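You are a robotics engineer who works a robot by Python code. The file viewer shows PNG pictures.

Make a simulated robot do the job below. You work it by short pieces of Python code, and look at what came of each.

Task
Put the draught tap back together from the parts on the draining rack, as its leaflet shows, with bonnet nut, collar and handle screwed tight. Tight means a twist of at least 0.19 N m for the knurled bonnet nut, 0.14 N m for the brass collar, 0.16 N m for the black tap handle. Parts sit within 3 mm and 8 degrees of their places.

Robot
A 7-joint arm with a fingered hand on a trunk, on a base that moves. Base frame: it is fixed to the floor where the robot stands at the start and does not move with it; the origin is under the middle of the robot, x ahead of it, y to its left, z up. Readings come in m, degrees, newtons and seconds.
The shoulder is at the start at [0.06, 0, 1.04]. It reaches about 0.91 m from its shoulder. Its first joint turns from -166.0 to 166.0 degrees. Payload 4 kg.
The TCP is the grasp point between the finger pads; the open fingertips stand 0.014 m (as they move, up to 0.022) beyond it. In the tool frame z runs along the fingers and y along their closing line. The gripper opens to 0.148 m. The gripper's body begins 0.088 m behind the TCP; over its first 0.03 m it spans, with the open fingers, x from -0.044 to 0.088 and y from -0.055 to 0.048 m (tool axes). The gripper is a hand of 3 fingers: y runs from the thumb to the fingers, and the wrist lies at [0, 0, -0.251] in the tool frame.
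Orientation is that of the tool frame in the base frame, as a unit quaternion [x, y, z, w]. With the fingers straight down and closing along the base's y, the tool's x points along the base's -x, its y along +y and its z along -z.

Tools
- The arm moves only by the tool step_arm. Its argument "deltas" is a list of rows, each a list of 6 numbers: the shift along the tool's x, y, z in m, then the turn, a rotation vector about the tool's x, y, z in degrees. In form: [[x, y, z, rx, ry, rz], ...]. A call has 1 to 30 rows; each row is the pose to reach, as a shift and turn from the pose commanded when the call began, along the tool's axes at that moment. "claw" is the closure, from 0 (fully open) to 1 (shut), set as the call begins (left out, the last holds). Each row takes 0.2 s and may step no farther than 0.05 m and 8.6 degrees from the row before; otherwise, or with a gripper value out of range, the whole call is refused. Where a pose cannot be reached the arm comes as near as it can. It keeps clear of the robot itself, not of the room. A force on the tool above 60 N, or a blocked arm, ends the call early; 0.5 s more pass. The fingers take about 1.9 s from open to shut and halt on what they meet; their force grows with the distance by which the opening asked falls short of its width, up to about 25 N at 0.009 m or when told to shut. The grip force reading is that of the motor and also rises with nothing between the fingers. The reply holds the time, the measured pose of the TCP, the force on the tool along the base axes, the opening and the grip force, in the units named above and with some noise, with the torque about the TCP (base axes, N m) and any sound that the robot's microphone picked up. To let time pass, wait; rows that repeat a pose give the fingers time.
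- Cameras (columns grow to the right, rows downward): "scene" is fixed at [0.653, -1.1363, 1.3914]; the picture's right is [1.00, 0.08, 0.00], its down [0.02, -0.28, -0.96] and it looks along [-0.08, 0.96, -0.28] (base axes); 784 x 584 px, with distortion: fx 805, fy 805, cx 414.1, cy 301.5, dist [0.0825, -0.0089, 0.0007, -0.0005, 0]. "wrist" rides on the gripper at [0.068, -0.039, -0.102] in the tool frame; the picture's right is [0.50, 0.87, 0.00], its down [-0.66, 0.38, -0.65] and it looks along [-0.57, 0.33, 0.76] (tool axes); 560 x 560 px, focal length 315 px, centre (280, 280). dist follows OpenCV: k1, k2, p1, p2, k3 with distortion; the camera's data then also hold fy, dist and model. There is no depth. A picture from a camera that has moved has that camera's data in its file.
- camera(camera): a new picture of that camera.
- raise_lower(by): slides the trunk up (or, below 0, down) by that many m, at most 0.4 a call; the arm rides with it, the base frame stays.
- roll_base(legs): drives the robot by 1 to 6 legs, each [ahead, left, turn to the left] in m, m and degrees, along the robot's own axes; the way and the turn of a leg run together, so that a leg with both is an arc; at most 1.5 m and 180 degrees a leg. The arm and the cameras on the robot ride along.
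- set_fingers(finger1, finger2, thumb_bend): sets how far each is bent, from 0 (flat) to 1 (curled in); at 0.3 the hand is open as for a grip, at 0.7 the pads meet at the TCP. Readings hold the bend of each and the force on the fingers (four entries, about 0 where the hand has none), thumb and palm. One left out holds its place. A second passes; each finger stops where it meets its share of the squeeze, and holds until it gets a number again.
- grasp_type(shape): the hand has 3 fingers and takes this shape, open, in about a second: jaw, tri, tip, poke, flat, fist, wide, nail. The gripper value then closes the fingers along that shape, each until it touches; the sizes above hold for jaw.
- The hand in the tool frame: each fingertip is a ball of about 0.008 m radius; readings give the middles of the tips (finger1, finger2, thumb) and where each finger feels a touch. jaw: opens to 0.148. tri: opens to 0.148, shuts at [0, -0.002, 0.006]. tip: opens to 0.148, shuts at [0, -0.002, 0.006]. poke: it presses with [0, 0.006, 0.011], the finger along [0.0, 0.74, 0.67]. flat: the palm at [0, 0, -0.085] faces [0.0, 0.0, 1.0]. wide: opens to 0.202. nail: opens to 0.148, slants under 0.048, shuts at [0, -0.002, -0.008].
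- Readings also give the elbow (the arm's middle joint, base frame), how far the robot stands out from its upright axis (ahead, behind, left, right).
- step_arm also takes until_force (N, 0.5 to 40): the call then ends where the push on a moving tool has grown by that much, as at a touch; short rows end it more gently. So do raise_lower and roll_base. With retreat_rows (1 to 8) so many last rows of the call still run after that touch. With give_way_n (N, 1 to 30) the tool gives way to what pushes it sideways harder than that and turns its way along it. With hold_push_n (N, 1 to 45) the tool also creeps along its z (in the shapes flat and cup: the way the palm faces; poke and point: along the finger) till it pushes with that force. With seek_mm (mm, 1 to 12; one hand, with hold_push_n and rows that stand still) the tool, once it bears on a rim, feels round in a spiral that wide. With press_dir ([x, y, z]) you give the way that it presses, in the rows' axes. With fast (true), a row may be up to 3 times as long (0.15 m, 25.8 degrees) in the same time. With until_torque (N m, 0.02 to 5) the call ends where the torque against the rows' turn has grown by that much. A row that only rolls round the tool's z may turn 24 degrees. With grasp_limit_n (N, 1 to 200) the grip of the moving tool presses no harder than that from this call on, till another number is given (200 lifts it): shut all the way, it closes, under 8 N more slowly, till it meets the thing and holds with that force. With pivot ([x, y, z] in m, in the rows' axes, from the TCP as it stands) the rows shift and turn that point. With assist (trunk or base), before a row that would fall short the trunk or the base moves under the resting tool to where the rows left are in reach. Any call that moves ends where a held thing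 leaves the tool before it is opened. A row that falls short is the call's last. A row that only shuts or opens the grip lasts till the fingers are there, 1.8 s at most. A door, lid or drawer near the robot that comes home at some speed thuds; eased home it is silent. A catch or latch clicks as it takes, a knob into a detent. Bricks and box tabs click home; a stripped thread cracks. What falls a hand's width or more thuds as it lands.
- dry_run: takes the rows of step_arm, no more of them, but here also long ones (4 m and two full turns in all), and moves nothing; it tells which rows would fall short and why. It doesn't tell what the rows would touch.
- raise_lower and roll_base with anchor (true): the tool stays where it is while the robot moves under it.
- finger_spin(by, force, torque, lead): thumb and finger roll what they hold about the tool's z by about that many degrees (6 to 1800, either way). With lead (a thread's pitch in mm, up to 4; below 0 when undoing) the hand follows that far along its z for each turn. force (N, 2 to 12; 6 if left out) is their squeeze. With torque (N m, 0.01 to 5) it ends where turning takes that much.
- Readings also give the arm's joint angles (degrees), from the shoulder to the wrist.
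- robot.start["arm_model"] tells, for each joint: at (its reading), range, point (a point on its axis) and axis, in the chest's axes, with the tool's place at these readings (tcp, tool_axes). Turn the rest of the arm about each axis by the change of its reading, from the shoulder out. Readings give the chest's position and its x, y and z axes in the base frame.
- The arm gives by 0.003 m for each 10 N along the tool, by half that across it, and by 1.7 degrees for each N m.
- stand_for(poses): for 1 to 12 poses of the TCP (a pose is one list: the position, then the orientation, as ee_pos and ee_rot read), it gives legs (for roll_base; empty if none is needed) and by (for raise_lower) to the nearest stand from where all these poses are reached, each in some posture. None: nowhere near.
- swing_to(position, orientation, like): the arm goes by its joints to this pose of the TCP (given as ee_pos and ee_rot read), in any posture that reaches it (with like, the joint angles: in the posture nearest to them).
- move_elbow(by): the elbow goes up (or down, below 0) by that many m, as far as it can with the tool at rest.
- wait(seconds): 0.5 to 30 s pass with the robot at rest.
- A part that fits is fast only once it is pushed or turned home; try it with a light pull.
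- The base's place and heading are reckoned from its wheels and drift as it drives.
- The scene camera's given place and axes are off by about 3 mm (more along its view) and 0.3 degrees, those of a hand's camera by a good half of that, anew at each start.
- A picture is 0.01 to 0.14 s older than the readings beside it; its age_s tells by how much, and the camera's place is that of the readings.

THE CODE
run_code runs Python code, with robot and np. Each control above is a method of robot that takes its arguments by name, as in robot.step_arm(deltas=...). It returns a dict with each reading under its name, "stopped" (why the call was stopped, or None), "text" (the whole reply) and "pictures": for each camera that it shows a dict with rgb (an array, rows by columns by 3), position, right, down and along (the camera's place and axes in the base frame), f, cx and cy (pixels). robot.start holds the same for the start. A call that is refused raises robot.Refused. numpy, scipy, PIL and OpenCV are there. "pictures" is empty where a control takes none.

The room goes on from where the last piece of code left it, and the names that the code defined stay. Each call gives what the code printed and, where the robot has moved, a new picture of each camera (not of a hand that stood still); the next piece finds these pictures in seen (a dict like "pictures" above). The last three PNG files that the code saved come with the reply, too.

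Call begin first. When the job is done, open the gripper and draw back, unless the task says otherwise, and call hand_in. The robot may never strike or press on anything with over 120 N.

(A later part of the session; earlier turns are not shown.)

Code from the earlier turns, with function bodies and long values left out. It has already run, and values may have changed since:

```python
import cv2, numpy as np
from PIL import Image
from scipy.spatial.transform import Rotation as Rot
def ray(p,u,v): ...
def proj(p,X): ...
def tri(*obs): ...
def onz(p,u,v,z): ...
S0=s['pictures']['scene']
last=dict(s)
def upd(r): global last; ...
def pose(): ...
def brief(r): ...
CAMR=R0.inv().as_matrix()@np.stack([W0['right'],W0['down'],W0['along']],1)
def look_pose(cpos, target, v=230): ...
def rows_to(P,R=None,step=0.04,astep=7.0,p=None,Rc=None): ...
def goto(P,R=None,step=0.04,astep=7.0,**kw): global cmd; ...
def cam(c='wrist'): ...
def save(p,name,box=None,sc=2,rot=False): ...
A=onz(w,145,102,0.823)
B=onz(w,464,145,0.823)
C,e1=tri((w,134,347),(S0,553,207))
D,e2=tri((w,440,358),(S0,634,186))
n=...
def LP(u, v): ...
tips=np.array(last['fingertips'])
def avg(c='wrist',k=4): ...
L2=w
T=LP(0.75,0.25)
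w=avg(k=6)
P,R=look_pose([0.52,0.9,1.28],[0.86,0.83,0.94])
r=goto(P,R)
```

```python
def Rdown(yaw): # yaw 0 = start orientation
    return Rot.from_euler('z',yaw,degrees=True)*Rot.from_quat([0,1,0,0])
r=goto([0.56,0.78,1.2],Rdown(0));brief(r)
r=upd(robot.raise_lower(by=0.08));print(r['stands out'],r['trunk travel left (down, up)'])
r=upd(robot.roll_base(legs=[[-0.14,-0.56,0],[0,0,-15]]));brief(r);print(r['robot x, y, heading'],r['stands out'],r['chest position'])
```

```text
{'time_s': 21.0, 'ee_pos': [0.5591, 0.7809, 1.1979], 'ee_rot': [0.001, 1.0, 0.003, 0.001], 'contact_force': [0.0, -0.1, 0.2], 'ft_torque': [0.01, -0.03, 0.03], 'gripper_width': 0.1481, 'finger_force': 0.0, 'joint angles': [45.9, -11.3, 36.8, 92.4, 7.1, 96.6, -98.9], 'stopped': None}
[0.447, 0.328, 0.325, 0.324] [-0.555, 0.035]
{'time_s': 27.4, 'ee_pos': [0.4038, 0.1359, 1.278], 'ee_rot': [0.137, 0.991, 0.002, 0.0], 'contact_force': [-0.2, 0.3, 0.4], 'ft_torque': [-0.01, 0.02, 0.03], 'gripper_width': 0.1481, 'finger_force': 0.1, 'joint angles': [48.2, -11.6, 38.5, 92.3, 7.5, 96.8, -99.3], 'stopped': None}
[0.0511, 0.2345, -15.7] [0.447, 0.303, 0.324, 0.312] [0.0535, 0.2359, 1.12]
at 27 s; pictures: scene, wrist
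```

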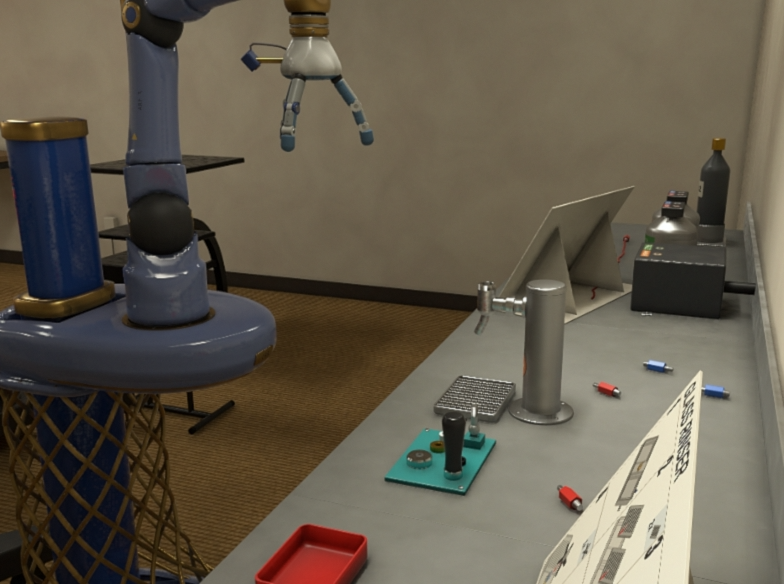

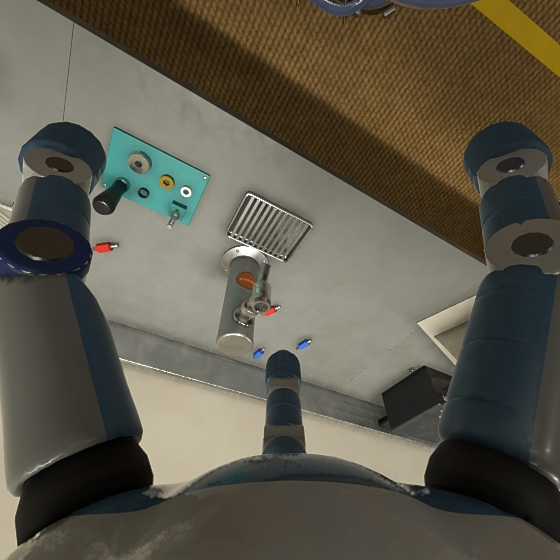

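```python
w=seen['wrist']
print(onz(w,150,72,0.82),onz(w,480,262,0.82),tri((w,261,306),(S0,486,284)))
r=upd(robot.roll_base(legs=[[0.06,0,0]]));brief(r);print(r['robot x, y, heading'],r['stands out'],r['chest position'])
w2=cam()
save(w2,'a.png',box=(180,180,340,340),sc=5)
```

```text
[ 0.4478 -0.0503  0.82  ] [0.6396 0.6641 0.82  ] (array([0.6674, 0.1746, 1.0404]), [0.0044, 0.0044])
{'time_s': 28.9, 'ee_pos': [0.461, 0.1212, 1.2784], 'ee_rot': [0.137, 0.991, 0.001, 0.0], 'contact_force': [-0.9, 0.4, 0.7], 'ft_torque': [-0.02, -0.02, 0.02], 'gripper_width': 0.1481, 'finger_force': 0.1, 'joint angles': [48.2, -11.6, 38.5, 92.3, 7.5, 96.8, -99.2], 'stopped': None}
[0.1096, 0.2192, -15.4] [0.447, 0.336, 0.325, 0.312] [0.1096, 0.2207, 1.12]
at 29 s; pictures: scene, wrist, a.png
```

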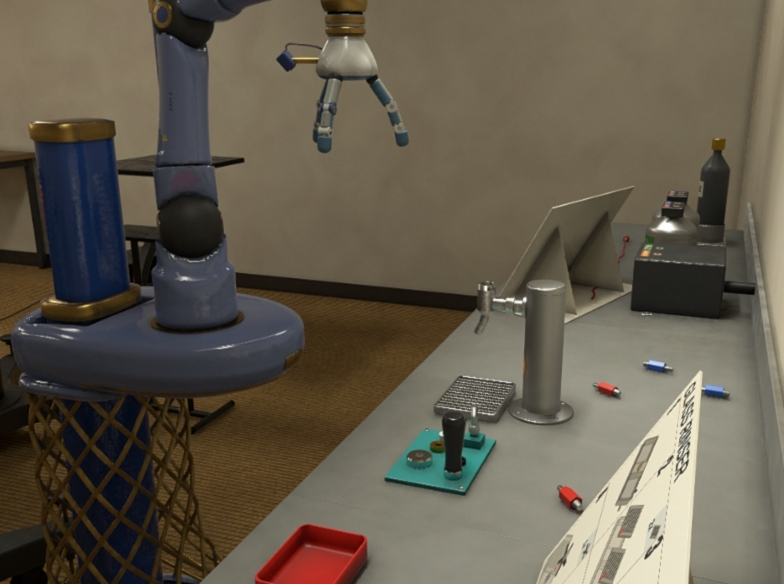

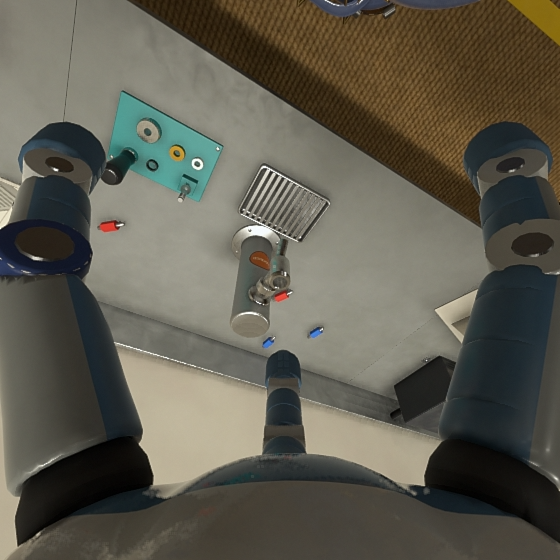

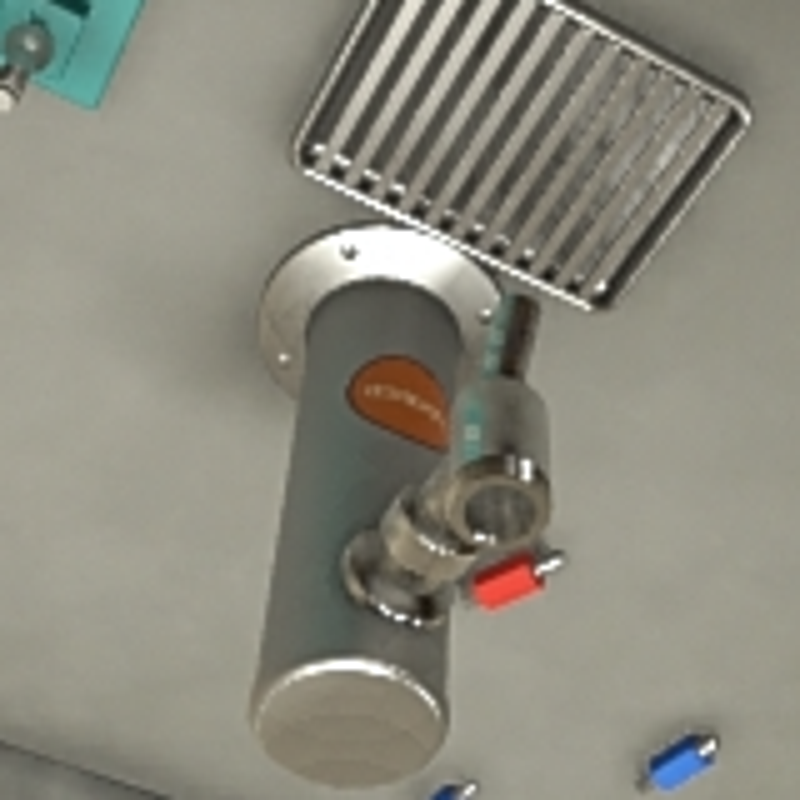

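```python
TAP,e=tri((w,261,306),(w2,279.5,282),(S0,486,284));print(TAP,e)
print('column top',tri((w2,250,324),(S0,545,286)))
CAMP=np.array([0.068,-0.039,-0.102])
def view_pose(T,dist,yaw,tilt,uv=None):
    R=Rdown(yaw)*Rot.from_rotvec(CAMR[:,0]*np.radians(tilt))
    if uv is None: d=np.array([0,0,-1.])
    else:
        d=R.apply(CAMR@np.array([(uv[0]-280)/315.2,(uv[1]-280)/315.2,1]));d/=np.linalg.norm(d)
    return np.array(T)-dist*d-R.apply(CAMP),R
tips=np.array([[0.0705, 0.0407, 0.0061], [-0.0716, 0.041, 0.0058], [0.0, -0.0819, 0.0059]])
for t in(15,-15):
    P,R=view_pose(TAP,0.18,-90,t);print(P,R.apply(CAMR[:,2]),P+R.apply(tips))
```

```text
[0.6691 0.1752 1.0416] [0.0022, 0.0044, 0.0066]
column top (array([0.7631, 0.151 , 1.0456]), [0.0044, 0.0044])
[0.6936 0.1324 1.1028] [ 0.2162 -0.3765 -0.9009] [[0.7342 0.2031 1.1075]
 [0.7325 0.0646 1.0759]
 [0.6117 0.1326 1.1077]]
[0.7199 0.0867 1.1434] [ 0.4114 -0.7167 -0.5631] [[0.7621 0.1546 1.1269]
 [0.7603 0.0162 1.1592]
 [0.6395 0.0841 1.1272]]
at 29 s; pictures: none, as the robot has not moved
```

```python
def crop(p,X,name,h=40,sc=10,gain=1.0,gamma=1.0):
    u,v=proj(p,X);u=int(round(u));v=int(round(v))
    x0,y0=max(u-h,0),max(v-h,0)
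    a=p['rgb'][y0:v+h,x0:u+h].astype(float)/255
    a=(np.clip(a*gain,0,1)**gamma*255).astype(np.uint8)
    I=Image.fromarray(a).resize((a.shape[1]*sc,a.shape[0]*sc),Image.BICUBIC)
    if name: I.save(name)
    return I,(x0,y0)
def sheet(ims,name,cols=None):
    cols=cols or len(ims);W=max(i.width for i in ims);H=max(i.height for i in ims)
    S=Image.new('RGB',(W*cols,H*int(np.ceil(len(ims)/cols))))
    for k,i in enumerate(ims): S.paste(i,(W*(k%cols),H*(k//cols)))
    S.save(name)
def settle(P,R,**kw):
    r=goto(P,R,**kw);r=upd(robot.wait(seconds=0.5));return r
V=[];ims=[]
for yaw in(-60,-120,-180):
    P,R=view_pose(TAP,0.18,yaw,15)
    r=settle(P,R);brief(r)
    V.append(avg());I,o=crop(V[-1],TAP,None,h=40,sc=7,gamma=0.8);ims.append(I);print(o)
sheet(ims,'a.png')
```

```text
{'time_s': 31.6, 'ee_pos': [0.7102, 0.151, 1.1015], 'ee_rot': [0.494, 0.86, 0.001, -0.13], 'contact_force': [1.1, -0.4, 0.0], 'ft_torque': [0.0, 0.01, -0.01], 'gripper_width': 0.1481, 'finger_force': 0.0, 'joint angles': [5.0, 53.6, 37.2, 39.3, -20.8, 105.6, -26.9], 'stopped': None}
(242, 88)
{'time_s': 34.4, 'ee_pos': [0.6684, 0.1269, 1.1047], 'ee_rot': [0.859, 0.495, 0.065, -0.113], 'contact_force': [0.3, -0.7, 0.7], 'ft_torque': [0.01, -0.02, 0.02], 'gripper_width': 0.1481, 'finger_force': 0.2, 'joint angles': [20.9, 33.2, 32.8, 74.6, -2.5, 78.7, 22.8], 'stopped': None}
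(239, 87)
{'time_s': 37.0, 'ee_pos': [0.6281, 0.1498, 1.1035], 'ee_rot': [0.991, -0.003, 0.113, -0.067], 'contact_force': [1.1, 0.2, -0.5], 'ft_torque': [0.02, -0.01, -0.01], 'gripper_width': 0.1481, 'finger_force': 0.1, 'joint angles': [16.1, 12.4, 22.7, 102.4, 6.0, 54.8, 77.4], 'stopped': None}
(238, 90)
at 37 s; pictures: scene, wrist, a.png
```

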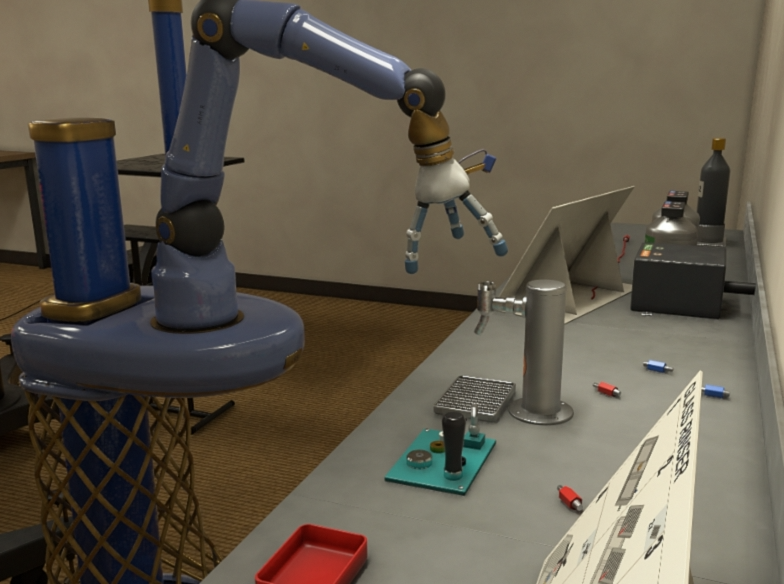

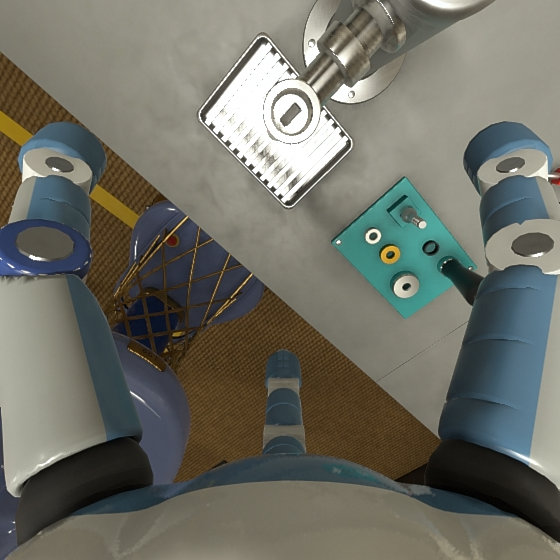

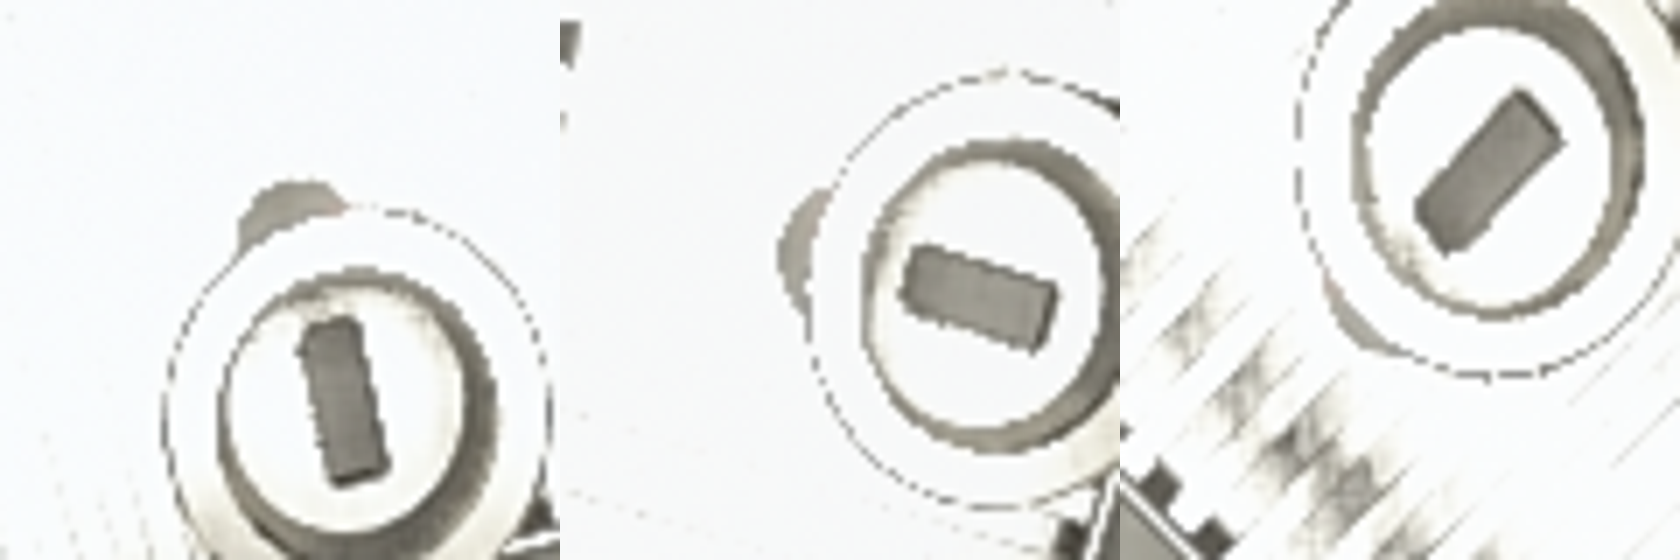

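```python
obs=[(V[0],242+357.5/7,88+419/7),(V[1],239+(1005-560)/7,87+296/7),(V[2],238+(1498-1120)/7,90+162/7),(w,261,306),(w2,279.5,282)]
TAP,e=tri(*obs);print(TAP,e)
print('column top',tri((w2,250,324),(w,235,346)))
U=[];ims=[]
for yaw in(-210,-150,-90,-30,30):
    r=settle(TAP+[0,0,0.05],Rdown(yaw));print(r['ee_pos'],r['joint angles'])
    U.append(avg());I,o=crop(U[-1],TAP,None,h=40,sc=6,gamma=0.8);ims.append(I);print(o)
sheet(ims,'a.png',3)
```

```text
[0.6803 0.1756 1.0349] [0.0005, 0.0022, 0.0028, 0.0017, 0.0026]
column top (array([0.7407, 0.1488, 1.0712]), [0.0005, 0.0005])
[0.6807, 0.1758, 1.0847] [-0.9, 29.5, 17.5, 78.9, -9.3, 73.0, 123.4]
(240, 164)
[0.6805, 0.1754, 1.0849] [6.1, 30.7, 27.8, 79.1, -14.4, 73.4, 66.9]
(241, 165)
[0.679, 0.1749, 1.0844] [13.8, 33.8, 40.8, 79.0, -22.3, 75.3, 11.9]
(241, 165)
[0.681, 0.1762, 1.0855] [20.2, 38.3, 53.3, 78.2, -30.3, 78.4, -42.4]
(239, 160)
[0.6801, 0.1755, 1.0832] [25.6, 43.8, 65.6, 78.8, -39.6, 81.9, -96.7]
(241, 165)
at 50 s; pictures: scene, wrist, a.png
```

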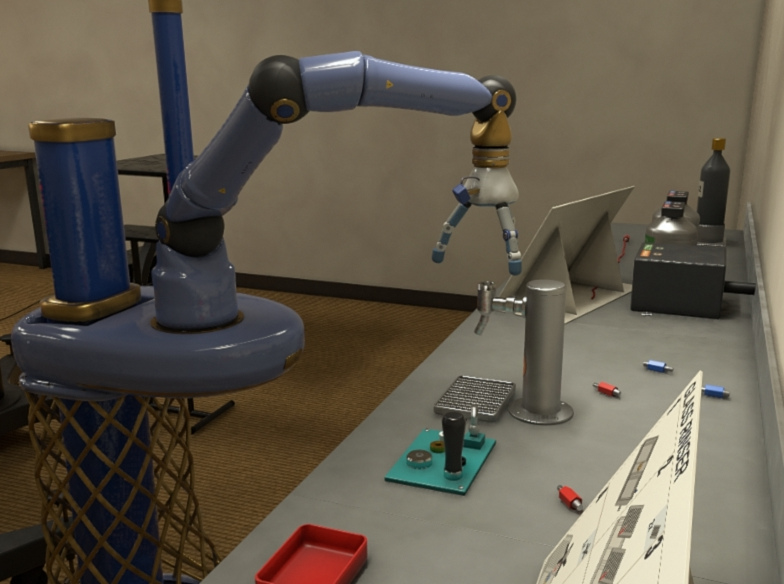

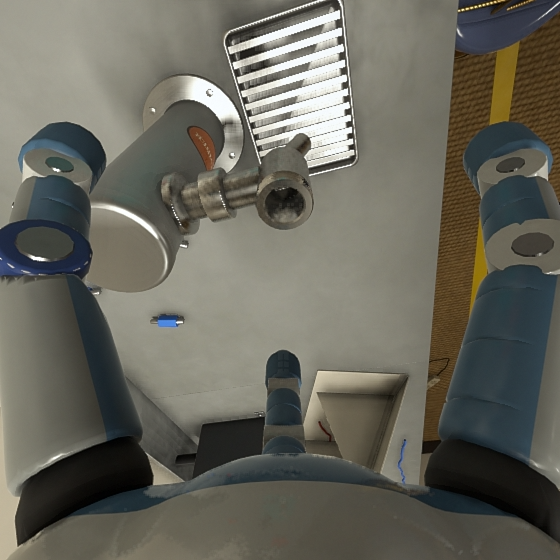

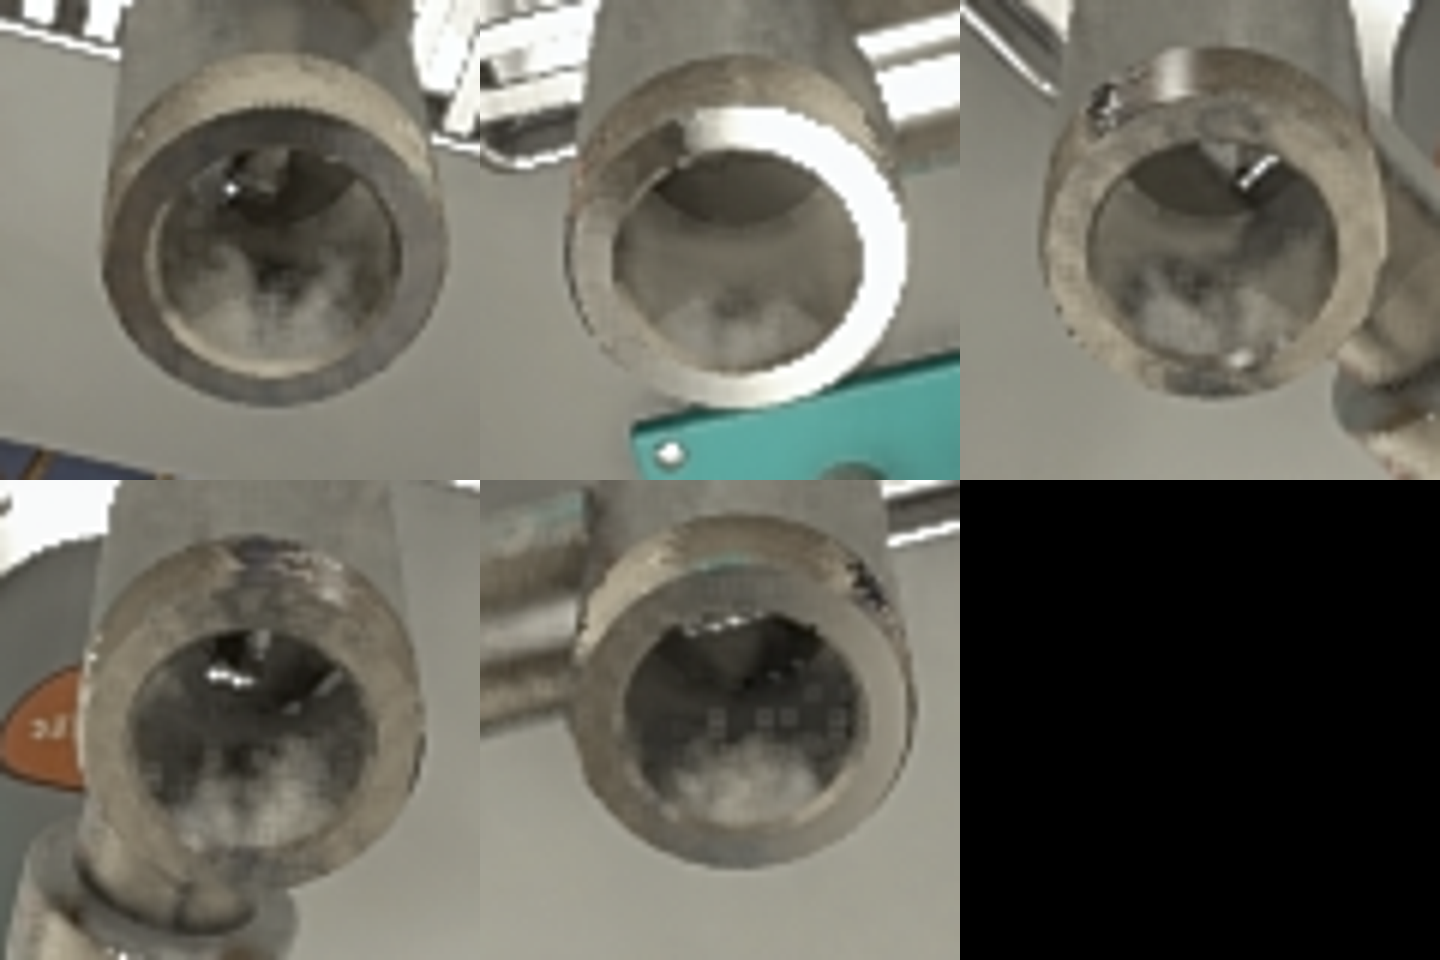

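```python
rs=[robot.camera(camera='wrist') for _ in range(8)]
print(rs[0]['text'])
for q in rs:
    p=q['pictures']['wrist'];print(q.get('ee_pos'),q.get('ee_rot'),p['position'],p['along'],p['right'])
for _ in range(5):
    q=upd(robot.wait(seconds=0.5));print(q['ee_pos'],q['ee_rot'],q['joint angles'],q['chest position'],q['robot x, y, heading'],q['mean force'],q['ft_torque'])
for u in U: print(u['position'],u['along'])
```

```text
taken
None None [0.6416 0.1074 1.1864] [ 0.3256  0.5655 -0.7578] [-0.8661  0.5     0.0009]
None None [0.6416 0.1074 1.1864] [ 0.3256  0.5655 -0.7578] [-0.8661  0.5     0.0009]
None None [0.6416 0.1074 1.1864] [ 0.3256  0.5655 -0.7578] [-0.8661  0.5     0.0009]
None None [0.6416 0.1074 1.1864] [ 0.3256  0.5655 -0.7578] [-0.8661  0.5     0.0009]
None None [0.6416 0.1074 1.1864] [ 0.3256  0.5655 -0.7578] [-0.8661  0.5     0.0009]
None None [0.6416 0.1074 1.1864] [ 0.3256  0.5655 -0.7578] [-0.8661  0.5     0.0009]
None None [0.6416 0.1074 1.1864] [ 0.3256  0.5655 -0.7578] [-0.8661  0.5     0.0009]
None None [0.6416 0.1074 1.1864] [ 0.3256  0.5655 -0.7578] [-0.8661  0.5     0.0009]
[0.6801, 0.1755, 1.0833] [-0.259, 0.966, -0.001, 0.0] [25.6, 43.8, 65.6, 78.8, -39.6, 81.9, -96.6] [0.1105, 0.2197, 1.1204] [0.1094, 0.2192, -15.4] [0.25, 0.38, -0.01] [0.01, -0.04, 0.01]
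[0.6801, 0.1756, 1.0832] [-0.259, 0.966, -0.001, 0.0] [25.6, 43.8, 65.6, 78.8, -39.6, 81.9, -96.6] [0.1105, 0.2197, 1.1204] [0.1094, 0.2192, -15.4] [-0.16, -0.08, 0.51] [-0.02, -0.01, 0.02]
[0.6801, 0.1755, 1.0832] [-0.259, 0.966, -0.001, 0.0] [25.6, 43.8, 65.6, 78.8, -39.6, 81.9, -96.6] [0.1105, 0.2197, 1.1204] [0.1094, 0.2192, -15.4] [0.04, -0.09, -0.12] [0.02, 0.02, 0.0]
[0.6801, 0.1756, 1.0832] [-0.259, 0.966, -0.001, 0.0] [25.6, 43.8, 65.6, 78.8, -39.6, 81.9, -96.6] [0.1105, 0.2197, 1.1204] [0.1094, 0.2192, -15.4] [0.05, -0.3, -0.21] [-0.04, 0.06, 0.0]
[0.6801, 0.1755, 1.0832] [-0.259, 0.966, -0.001, 0.0] [25.6, 43.8, 65.6, 78.8, -39.6, 81.9, -96.6] [0.1105, 0.2197, 1.1204] [0.1094, 0.2192, -15.4] [-0.22, -0.19, -0.1] [0.03, 0.01, -0.01]
[0.7582 0.1768 1.1861] [-0.6529 -0.0052 -0.7574]
[0.7185 0.2436 1.186 ] [-0.3255 -0.5655 -0.7579]
[0.6403 0.244  1.1866] [ 0.3303 -0.5668 -0.7548]
[0.6043 0.1761 1.1871] [ 0.6522 -0.0005 -0.758 ]
[0.6416 0.1074 1.1864] [ 0.3256  0.5655 -0.7578]
at 52 s; pictures: scene, wrist
```

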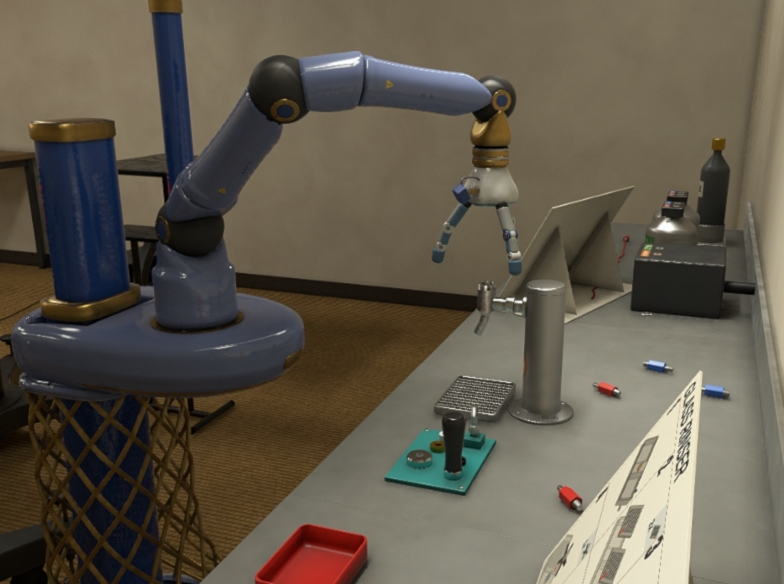

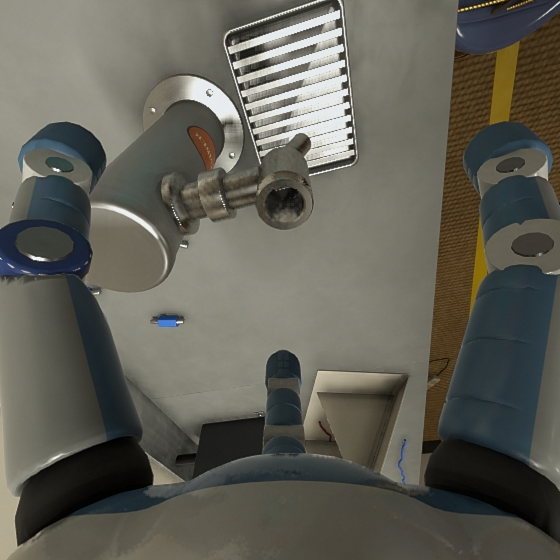

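```python
for nm,a,b in[('white',(186,191),(373,236)),('brass',(167,181),(390,253)),('nut',(139,160),(406,285)),('black',(144,192),(431,247)),('levertop',(171,225),(423,225))]:
    print(nm,tri((w,*a),(V[2],*b)))
RK=np.array([0.625,-0.03,0.83])
goto(TAP+[0,0,0.09],Rdown(0))
goto([RK[0],RK[1],1.12],Rdown(0))
K=[];ims=[]
for yaw in(0,-70,-140,-210):
    r=settle([RK[0],RK[1],0.975],Rdown(yaw));print(r['ee_pos'],r['joint angles'])
    K.append(avg());I,o=crop(K[-1],RK,None,h=110,sc=3,gamma=0.8);ims.append(I);print(o)
sheet(ims,'a.png',2)
```

```text
white (array([0.6201, 0.0133, 0.8353]), [0.0021, 0.0021])
brass (array([ 0.6118, -0.0223,  0.8302]), [0.0023, 0.0023])
nut (array([ 0.5851, -0.0706,  0.83  ]), [0.0028, 0.0028])
black (array([ 0.6448, -0.0637,  0.8294]), [0.0025, 0.0025])
levertop (array([0.6631, 0.0003, 0.8922]), [0.0036, 0.0036])
[0.6248, -0.0289, 0.9759] [46.2, 47.7, 55.0, 88.1, -41.3, 66.6, -88.1]
(168, 33)
[0.625, -0.0291, 0.9753] [39.2, 42.0, 41.7, 88.3, -30.0, 61.5, -25.8]
(165, 34)
[0.624, -0.0307, 0.9741] [28.9, 37.6, 25.4, 88.4, -18.0, 58.1, 35.9]
(169, 36)
[0.6261, -0.0298, 0.9763] [18.1, 35.5, 9.6, 88.3, -6.8, 56.6, 98.0]
(172, 37)
at 66 s; pictures: scene, wrist, a.png
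```

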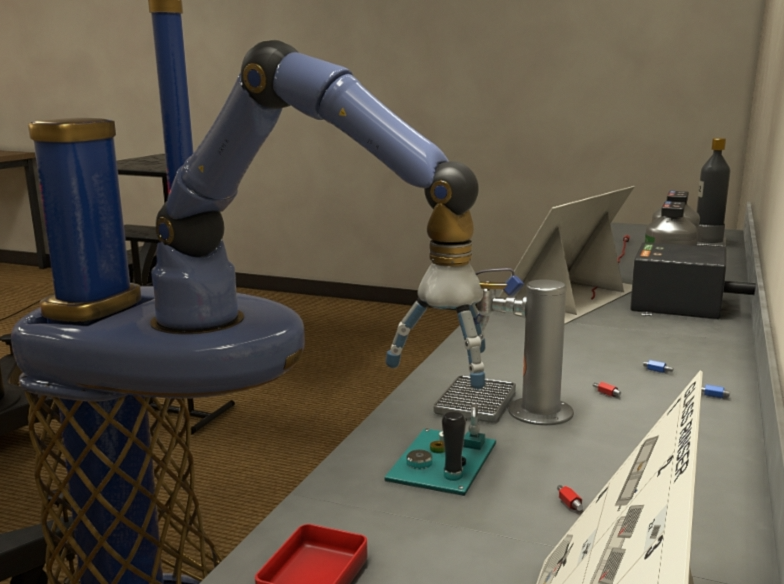

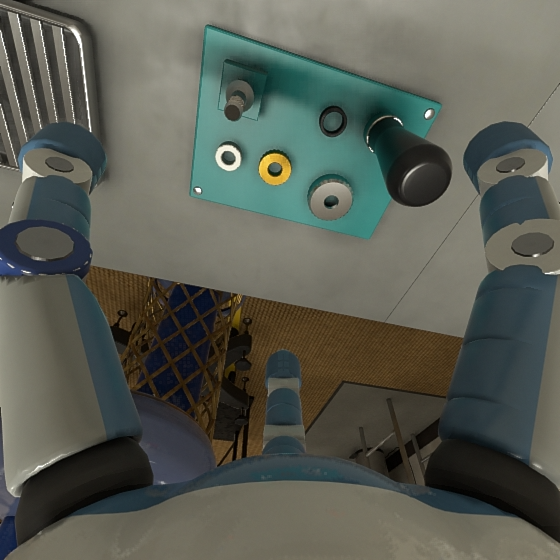

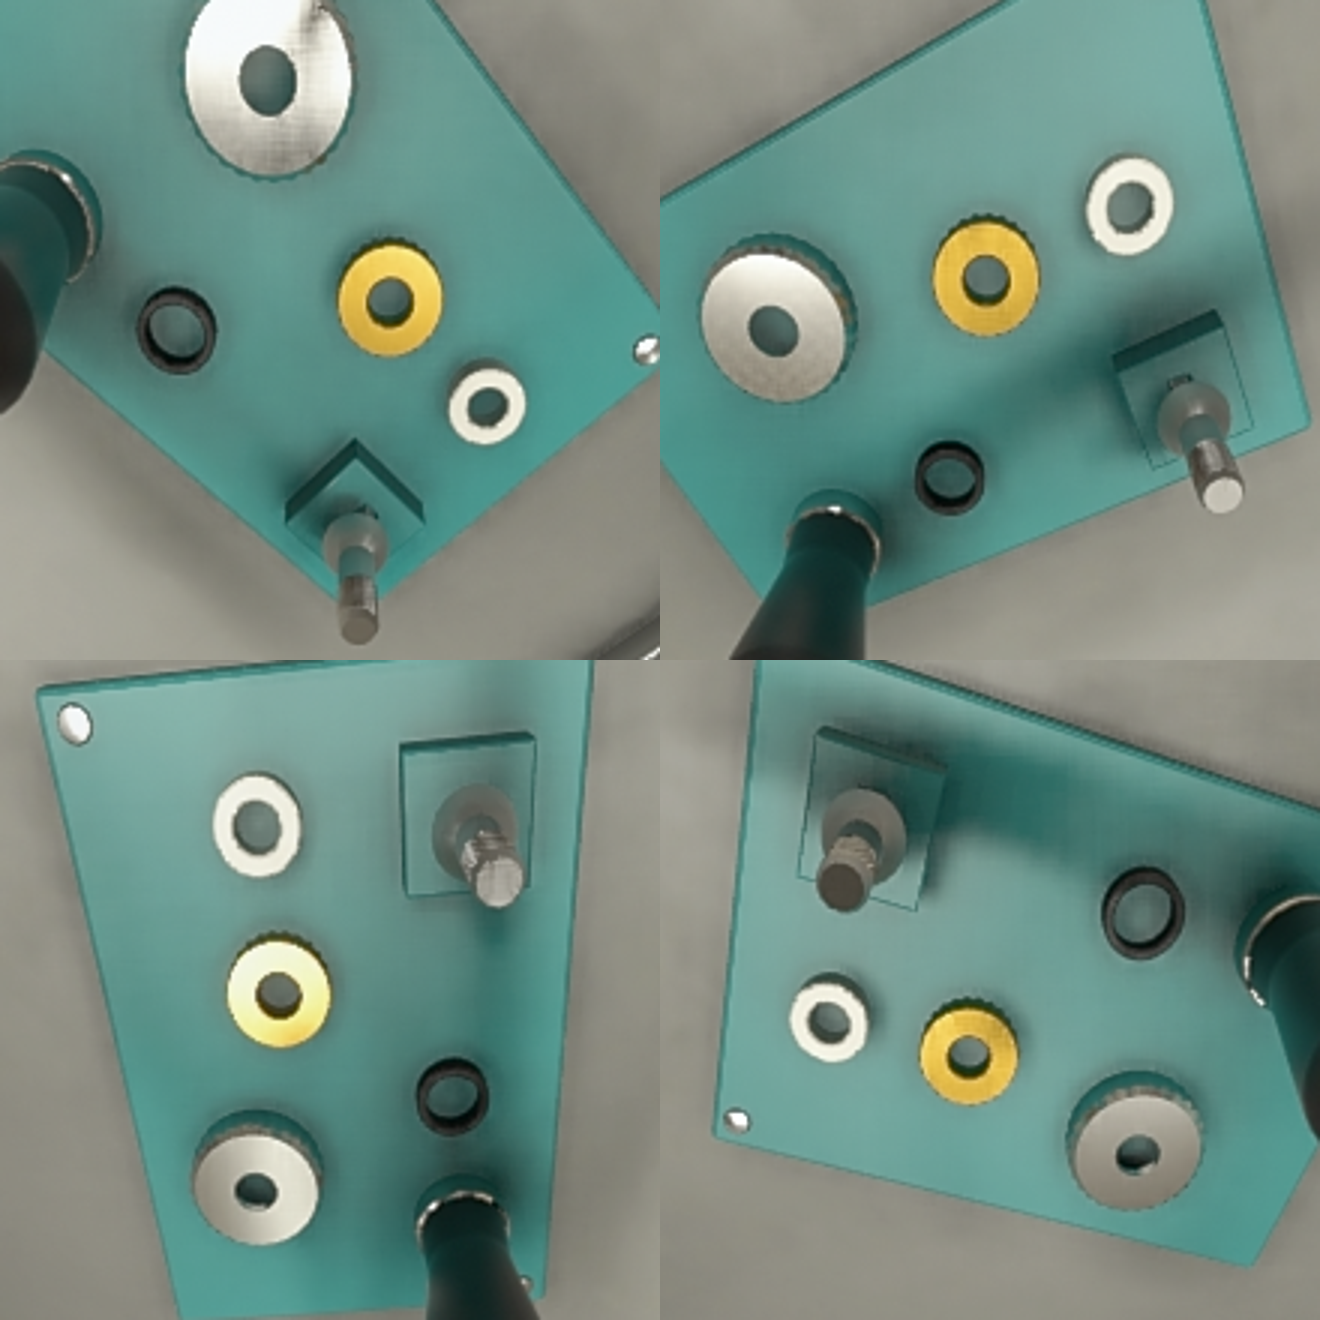

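```python
from scipy.optimize import least_squares
from scipy.ndimage import map_coordinates,gaussian_filter
def corr(p,c):
    Rc=np.stack([p['right'],p['down'],p['along']],1);Rc=Rot.from_matrix(Rc).as_matrix()
    q=dict(p);q['position']=np.array(p['position'])+Rc@c[:3]
    R2=Rc@Rot.from_rotvec(c[3:6]).as_matrix();q['right'],q['down'],q['along']=R2.T
    return q
def pj(p,X):
    X=np.atleast_2d(X)-p['position'];z=X@p['along']
    return np.stack([p['cx']+p['f']*(X@p['right'])/z,p['cy']+p['f']*(X@p['down'])/z],1)
org=[(168,33),(165,34),(169,36),(172,37)]
pts={'nut':[(268,80),(113,331),(256,530),(477,493)],'brass':[(390,301),(326,279),(279,333),(308,395)],'white':[(487,406),(470,207),(257,166),(169,361)],'lever':[(359,626),(563,494),(497,223),(182,227)],'black':[(177,332),(290,480),(452,439),(483,255)]}
OB={k:[(K[i],org[i][0]+a/3,org[i][1]+b/3) for i,(a,b) in enumerate(v)] for k,v in pts.items()}
uo=[(240,164),(241,165),(241,165),(239,160),(241,165)]
OB['tap']=obs[:3]+[(U[i],uo[i][0]+a/6,uo[i][1]+b/6) for i,(a,b) in enumerate([(275,258),(258,257),(254,247),(252,260),(263,237)])]
names=list(OB)
x0=np.r_[np.zeros(6),np.concatenate([tri(*OB[k])[0] for k in names])]
def res(x):
    o=[]
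    for i,k in enumerate(names):
        for p,u,v in OB[k]: o+=list(pj(corr(p,x[:6]),x[6+3*i:9+3*i])[0]-[u,v])
    return np.r_[o,x[:3]/0.002*0.4,x[3:6]/0.003*0.4]
f=least_squares(res,x0,x_scale=0.001)
print(f.x[:3],np.degrees(f.x[3:6]));print(f.fun.round(1))
for i,k in enumerate(names): print(k,f.x[6+3*i:9+3*i])
```

```text
[-0.0013  0.0002 -0.0048] [-0.2674 -0.2394  0.0551]
[-0.1  1.3 -0.9 -1.3 -0.2  0.   1.2 -0.2  0.1  1.4 -0.8 -0.9 -0.3 -0.1  1.1 -0.4  0.   1.5 -0.8 -0.9 -0.2  0.   0.8 -0.5  0.2  2.3 -1.4 -1.  -0.5
 -0.5  1.  -0.4  0.2  1.3 -1.1 -1.  -0.4 -0.2  0.9 -0.3  1.   0.6 -0.6  0.2  0.7 -0.5 -0.4  0.   0.7  0.1 -0.8  0.9  0.5 -2.1 -0.1  0.8 -0.3  0.
 -1.  -0.6 -0.6  0.1]
nut [ 0.5854 -0.0693  0.8411]
brass [ 0.6111 -0.023   0.8361]
white [0.6205 0.0125 0.8374]
lever [ 0.6644 -0.0018  0.8942]
black [ 0.6441 -0.0653  0.8343]
tap [0.6797 0.1749 1.0367]
at 66 s; pictures: none, as the robot has not moved
```

```python
CAL=f.x[:6].copy();POS={k:f.x[6+3*i:9+3*i].copy() for i,k in enumerate(names)}
def ortho(p,C,half=0.025,res=0.0001,cal=True):
    q=corr(p,CAL) if cal else p
    g=np.arange(-half,half,res)+res/2
    X,Y=np.meshgrid(g,-g)
    Pn=np.stack([C[0]+X.ravel(),C[1]+Y.ravel(),np.full(X.size,C[2])],1)
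    uv=pj(q,Pn)-0.5
    a=cv2.remap(p['rgb'],uv[:,0].reshape(X.shape).astype(np.float32),uv[:,1].reshape(X.shape).astype(np.float32),cv2.INTER_CUBIC)
    return a
def ticks(a,step=50):
    a=a.copy();h=a.shape[0]//2
    for k in range(h%step,a.shape[0],step):
        a[k,h-4:h+5]=[255,0,0];a[h-4:h+5,k]=[255,0,0]
    return Image.fromarray(a)
ims=[ticks(ortho(K[2],POS[k],0.022)) for k in['black','white','brass','nut']]+[ticks(ortho(V[1],POS['tap'],0.022)),ticks(ortho(V[2],POS['tap']-[0,0,0.02],0.022)),ticks(ortho(U[1],POS['tap'],0.022)),ticks(ortho(K[2],POS['lever'],0.022))]
sheet(ims,'a.png',4)
goto([0.56,-0.06,1.02],Rdown(-90))
ims=[];ims2=[]
for sh,cl in[('tip',0.8),('nail',0.8),('nail',0.9)]:
    if last['shape']!=sh: upd(robot.grasp_type(shape=sh))
    r=upd(robot.step_arm(deltas=[[0]*6]*3,claw=cl))
    print(sh,cl,r['gripper_width'],r['fingertips'],r['bend'],r['finger_force'])
    ims.append(Image.fromarray(cam()['rgb']));ims2.append(crop(avg('scene'),np.array(r['ee_pos'])+[0,0,0.03],None,h=40,sc=7)[0])
sheet(ims+ims2,'b.png',3)
```

```text
tip 0.8 0.0297 [[0.0195, 0.0111, 0.0058], [-0.0195, 0.0113, 0.0059], [-0.0001, -0.0235, 0.0055]] [0.62, 0.62, 0.62] 0.0
nail 0.8 0.0299 [[0.0204, 0.0112, -0.0075], [-0.0193, 0.0114, -0.0072], [0.0, -0.0227, -0.0078]] [0.67, 0.67, 0.56] 0.1
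nail 0.9 0.015 [[0.0138, 0.0075, -0.008], [-0.0135, 0.008, -0.0082], [-0.0002, -0.0157, -0.0075]] [0.71, 0.71, 0.59] 0.0
at 80 s; pictures: scene, wrist, a.png, b.png
```

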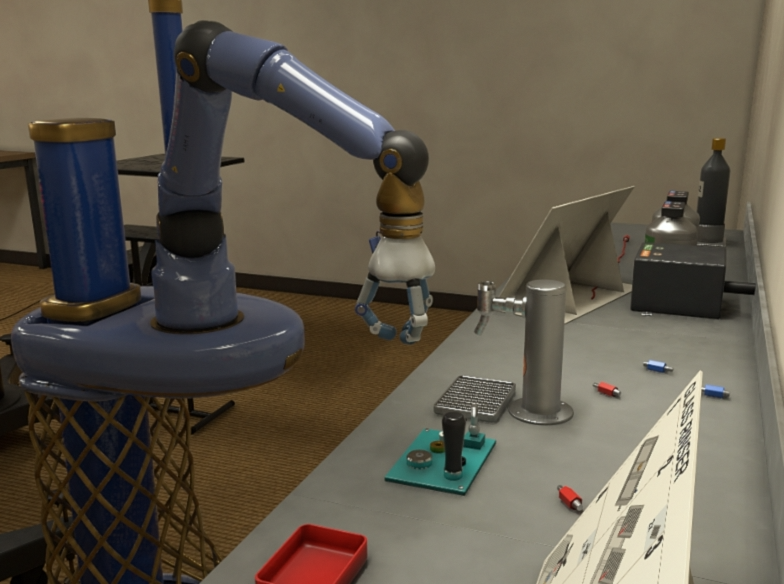

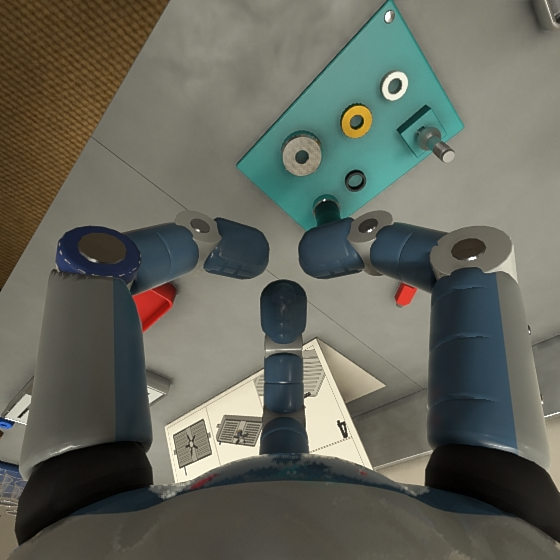

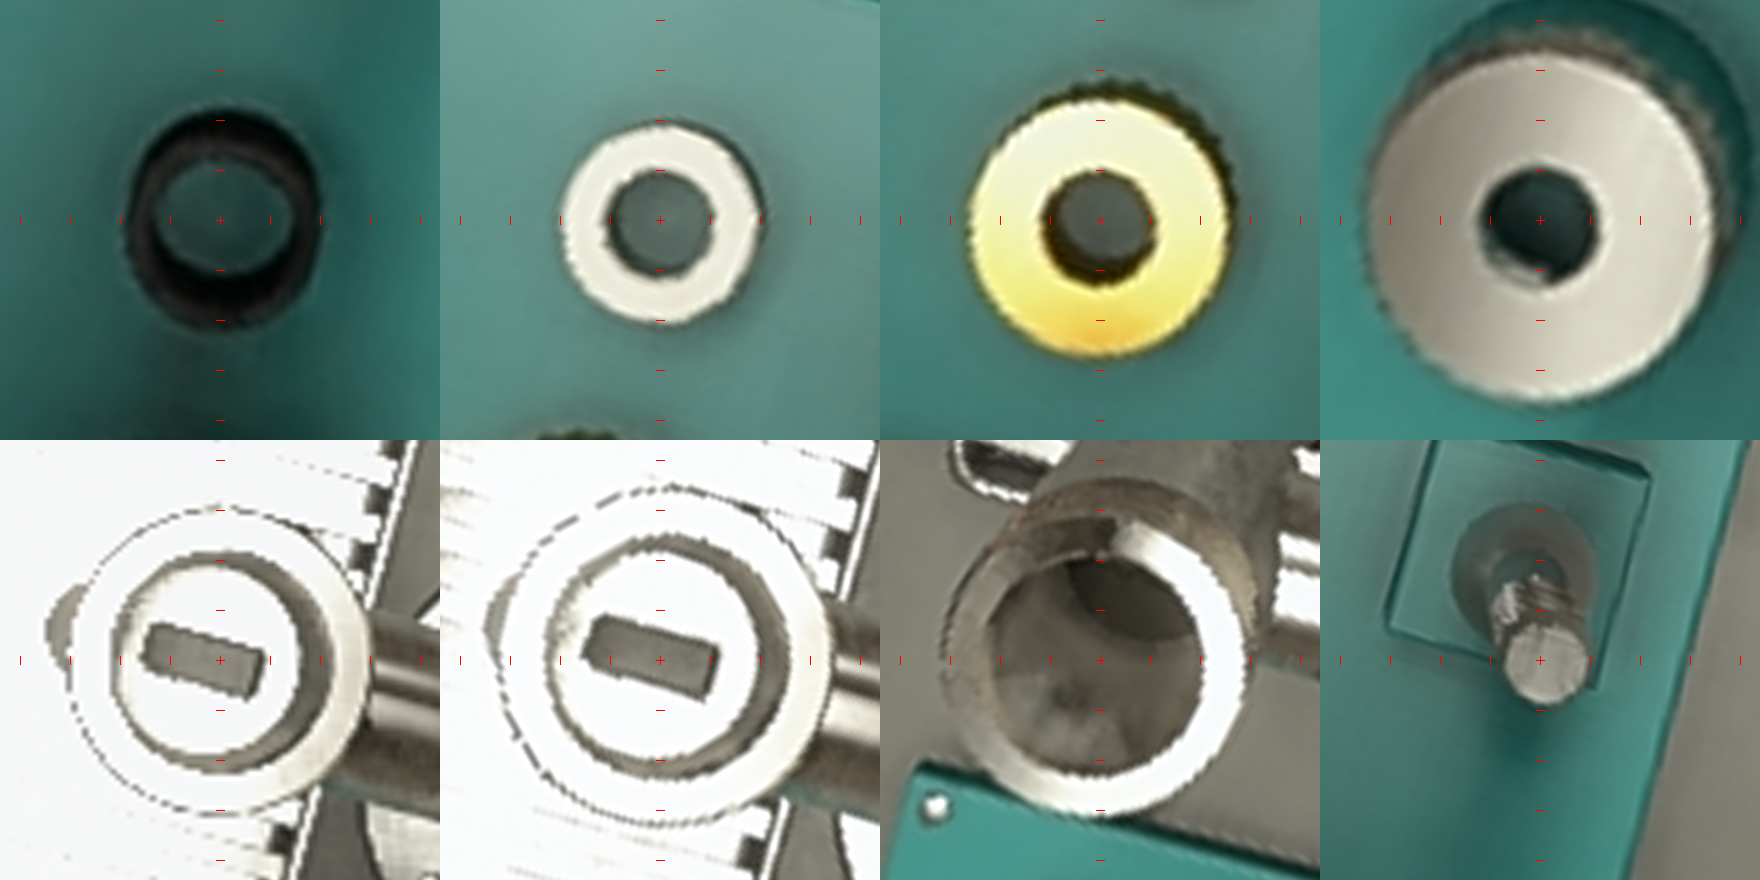

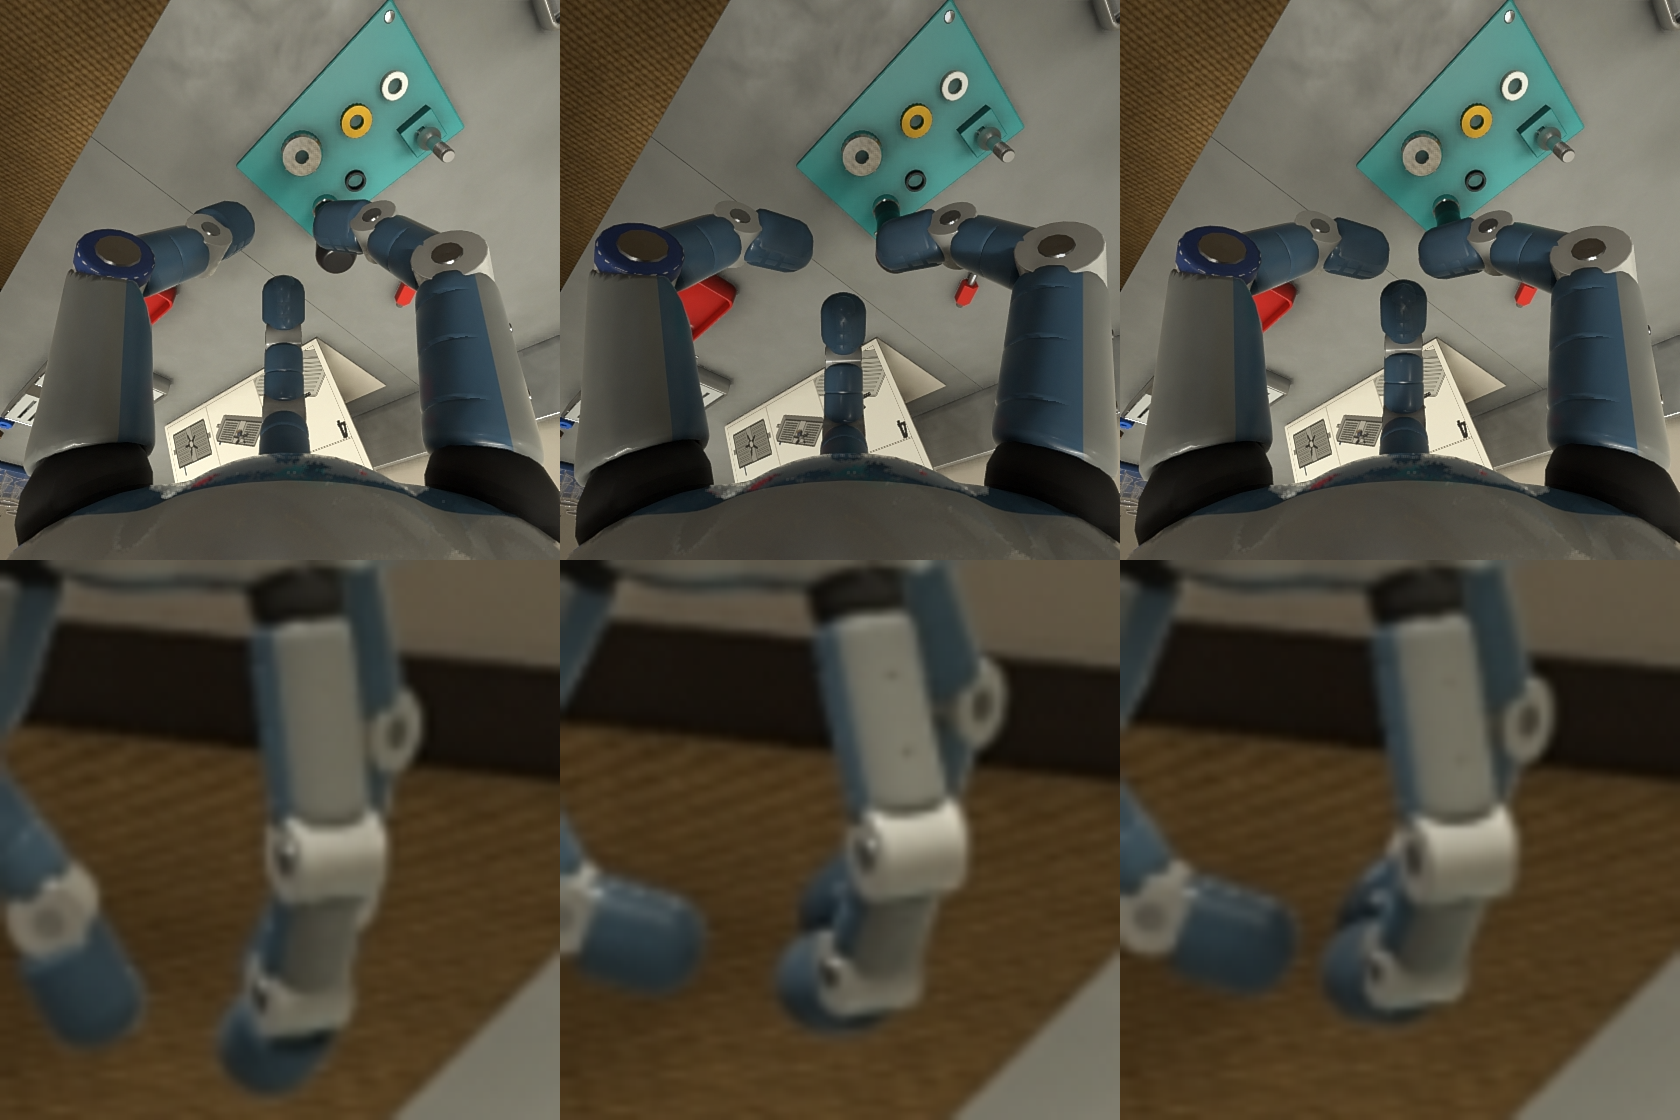

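```python
upd(robot.grasp_type(shape='tip'))
H=[];ims=[]
Tc=np.array([0.635,-0.06,0.87])
for cp in([0.46,-0.01,1.02],[0.50,-0.17,1.02]):
    P,R=look_pose(cp,Tc,v=190);print(P,P+R.apply(tips))
```

```text
[ 0.5705 -0.0416  0.9621] [[ 0.5569  0.0355  0.9389]
 [ 0.6443 -0.0628  0.9927]
 [ 0.5181 -0.1005  0.9391]]
[ 0.5881 -0.0983  0.9596] [[ 0.5167 -0.0656  0.9371]
 [ 0.6482 -0.0494  0.9885]
 [ 0.6061 -0.1752  0.9374]]
at 80 s; pictures: scene, wrist
```

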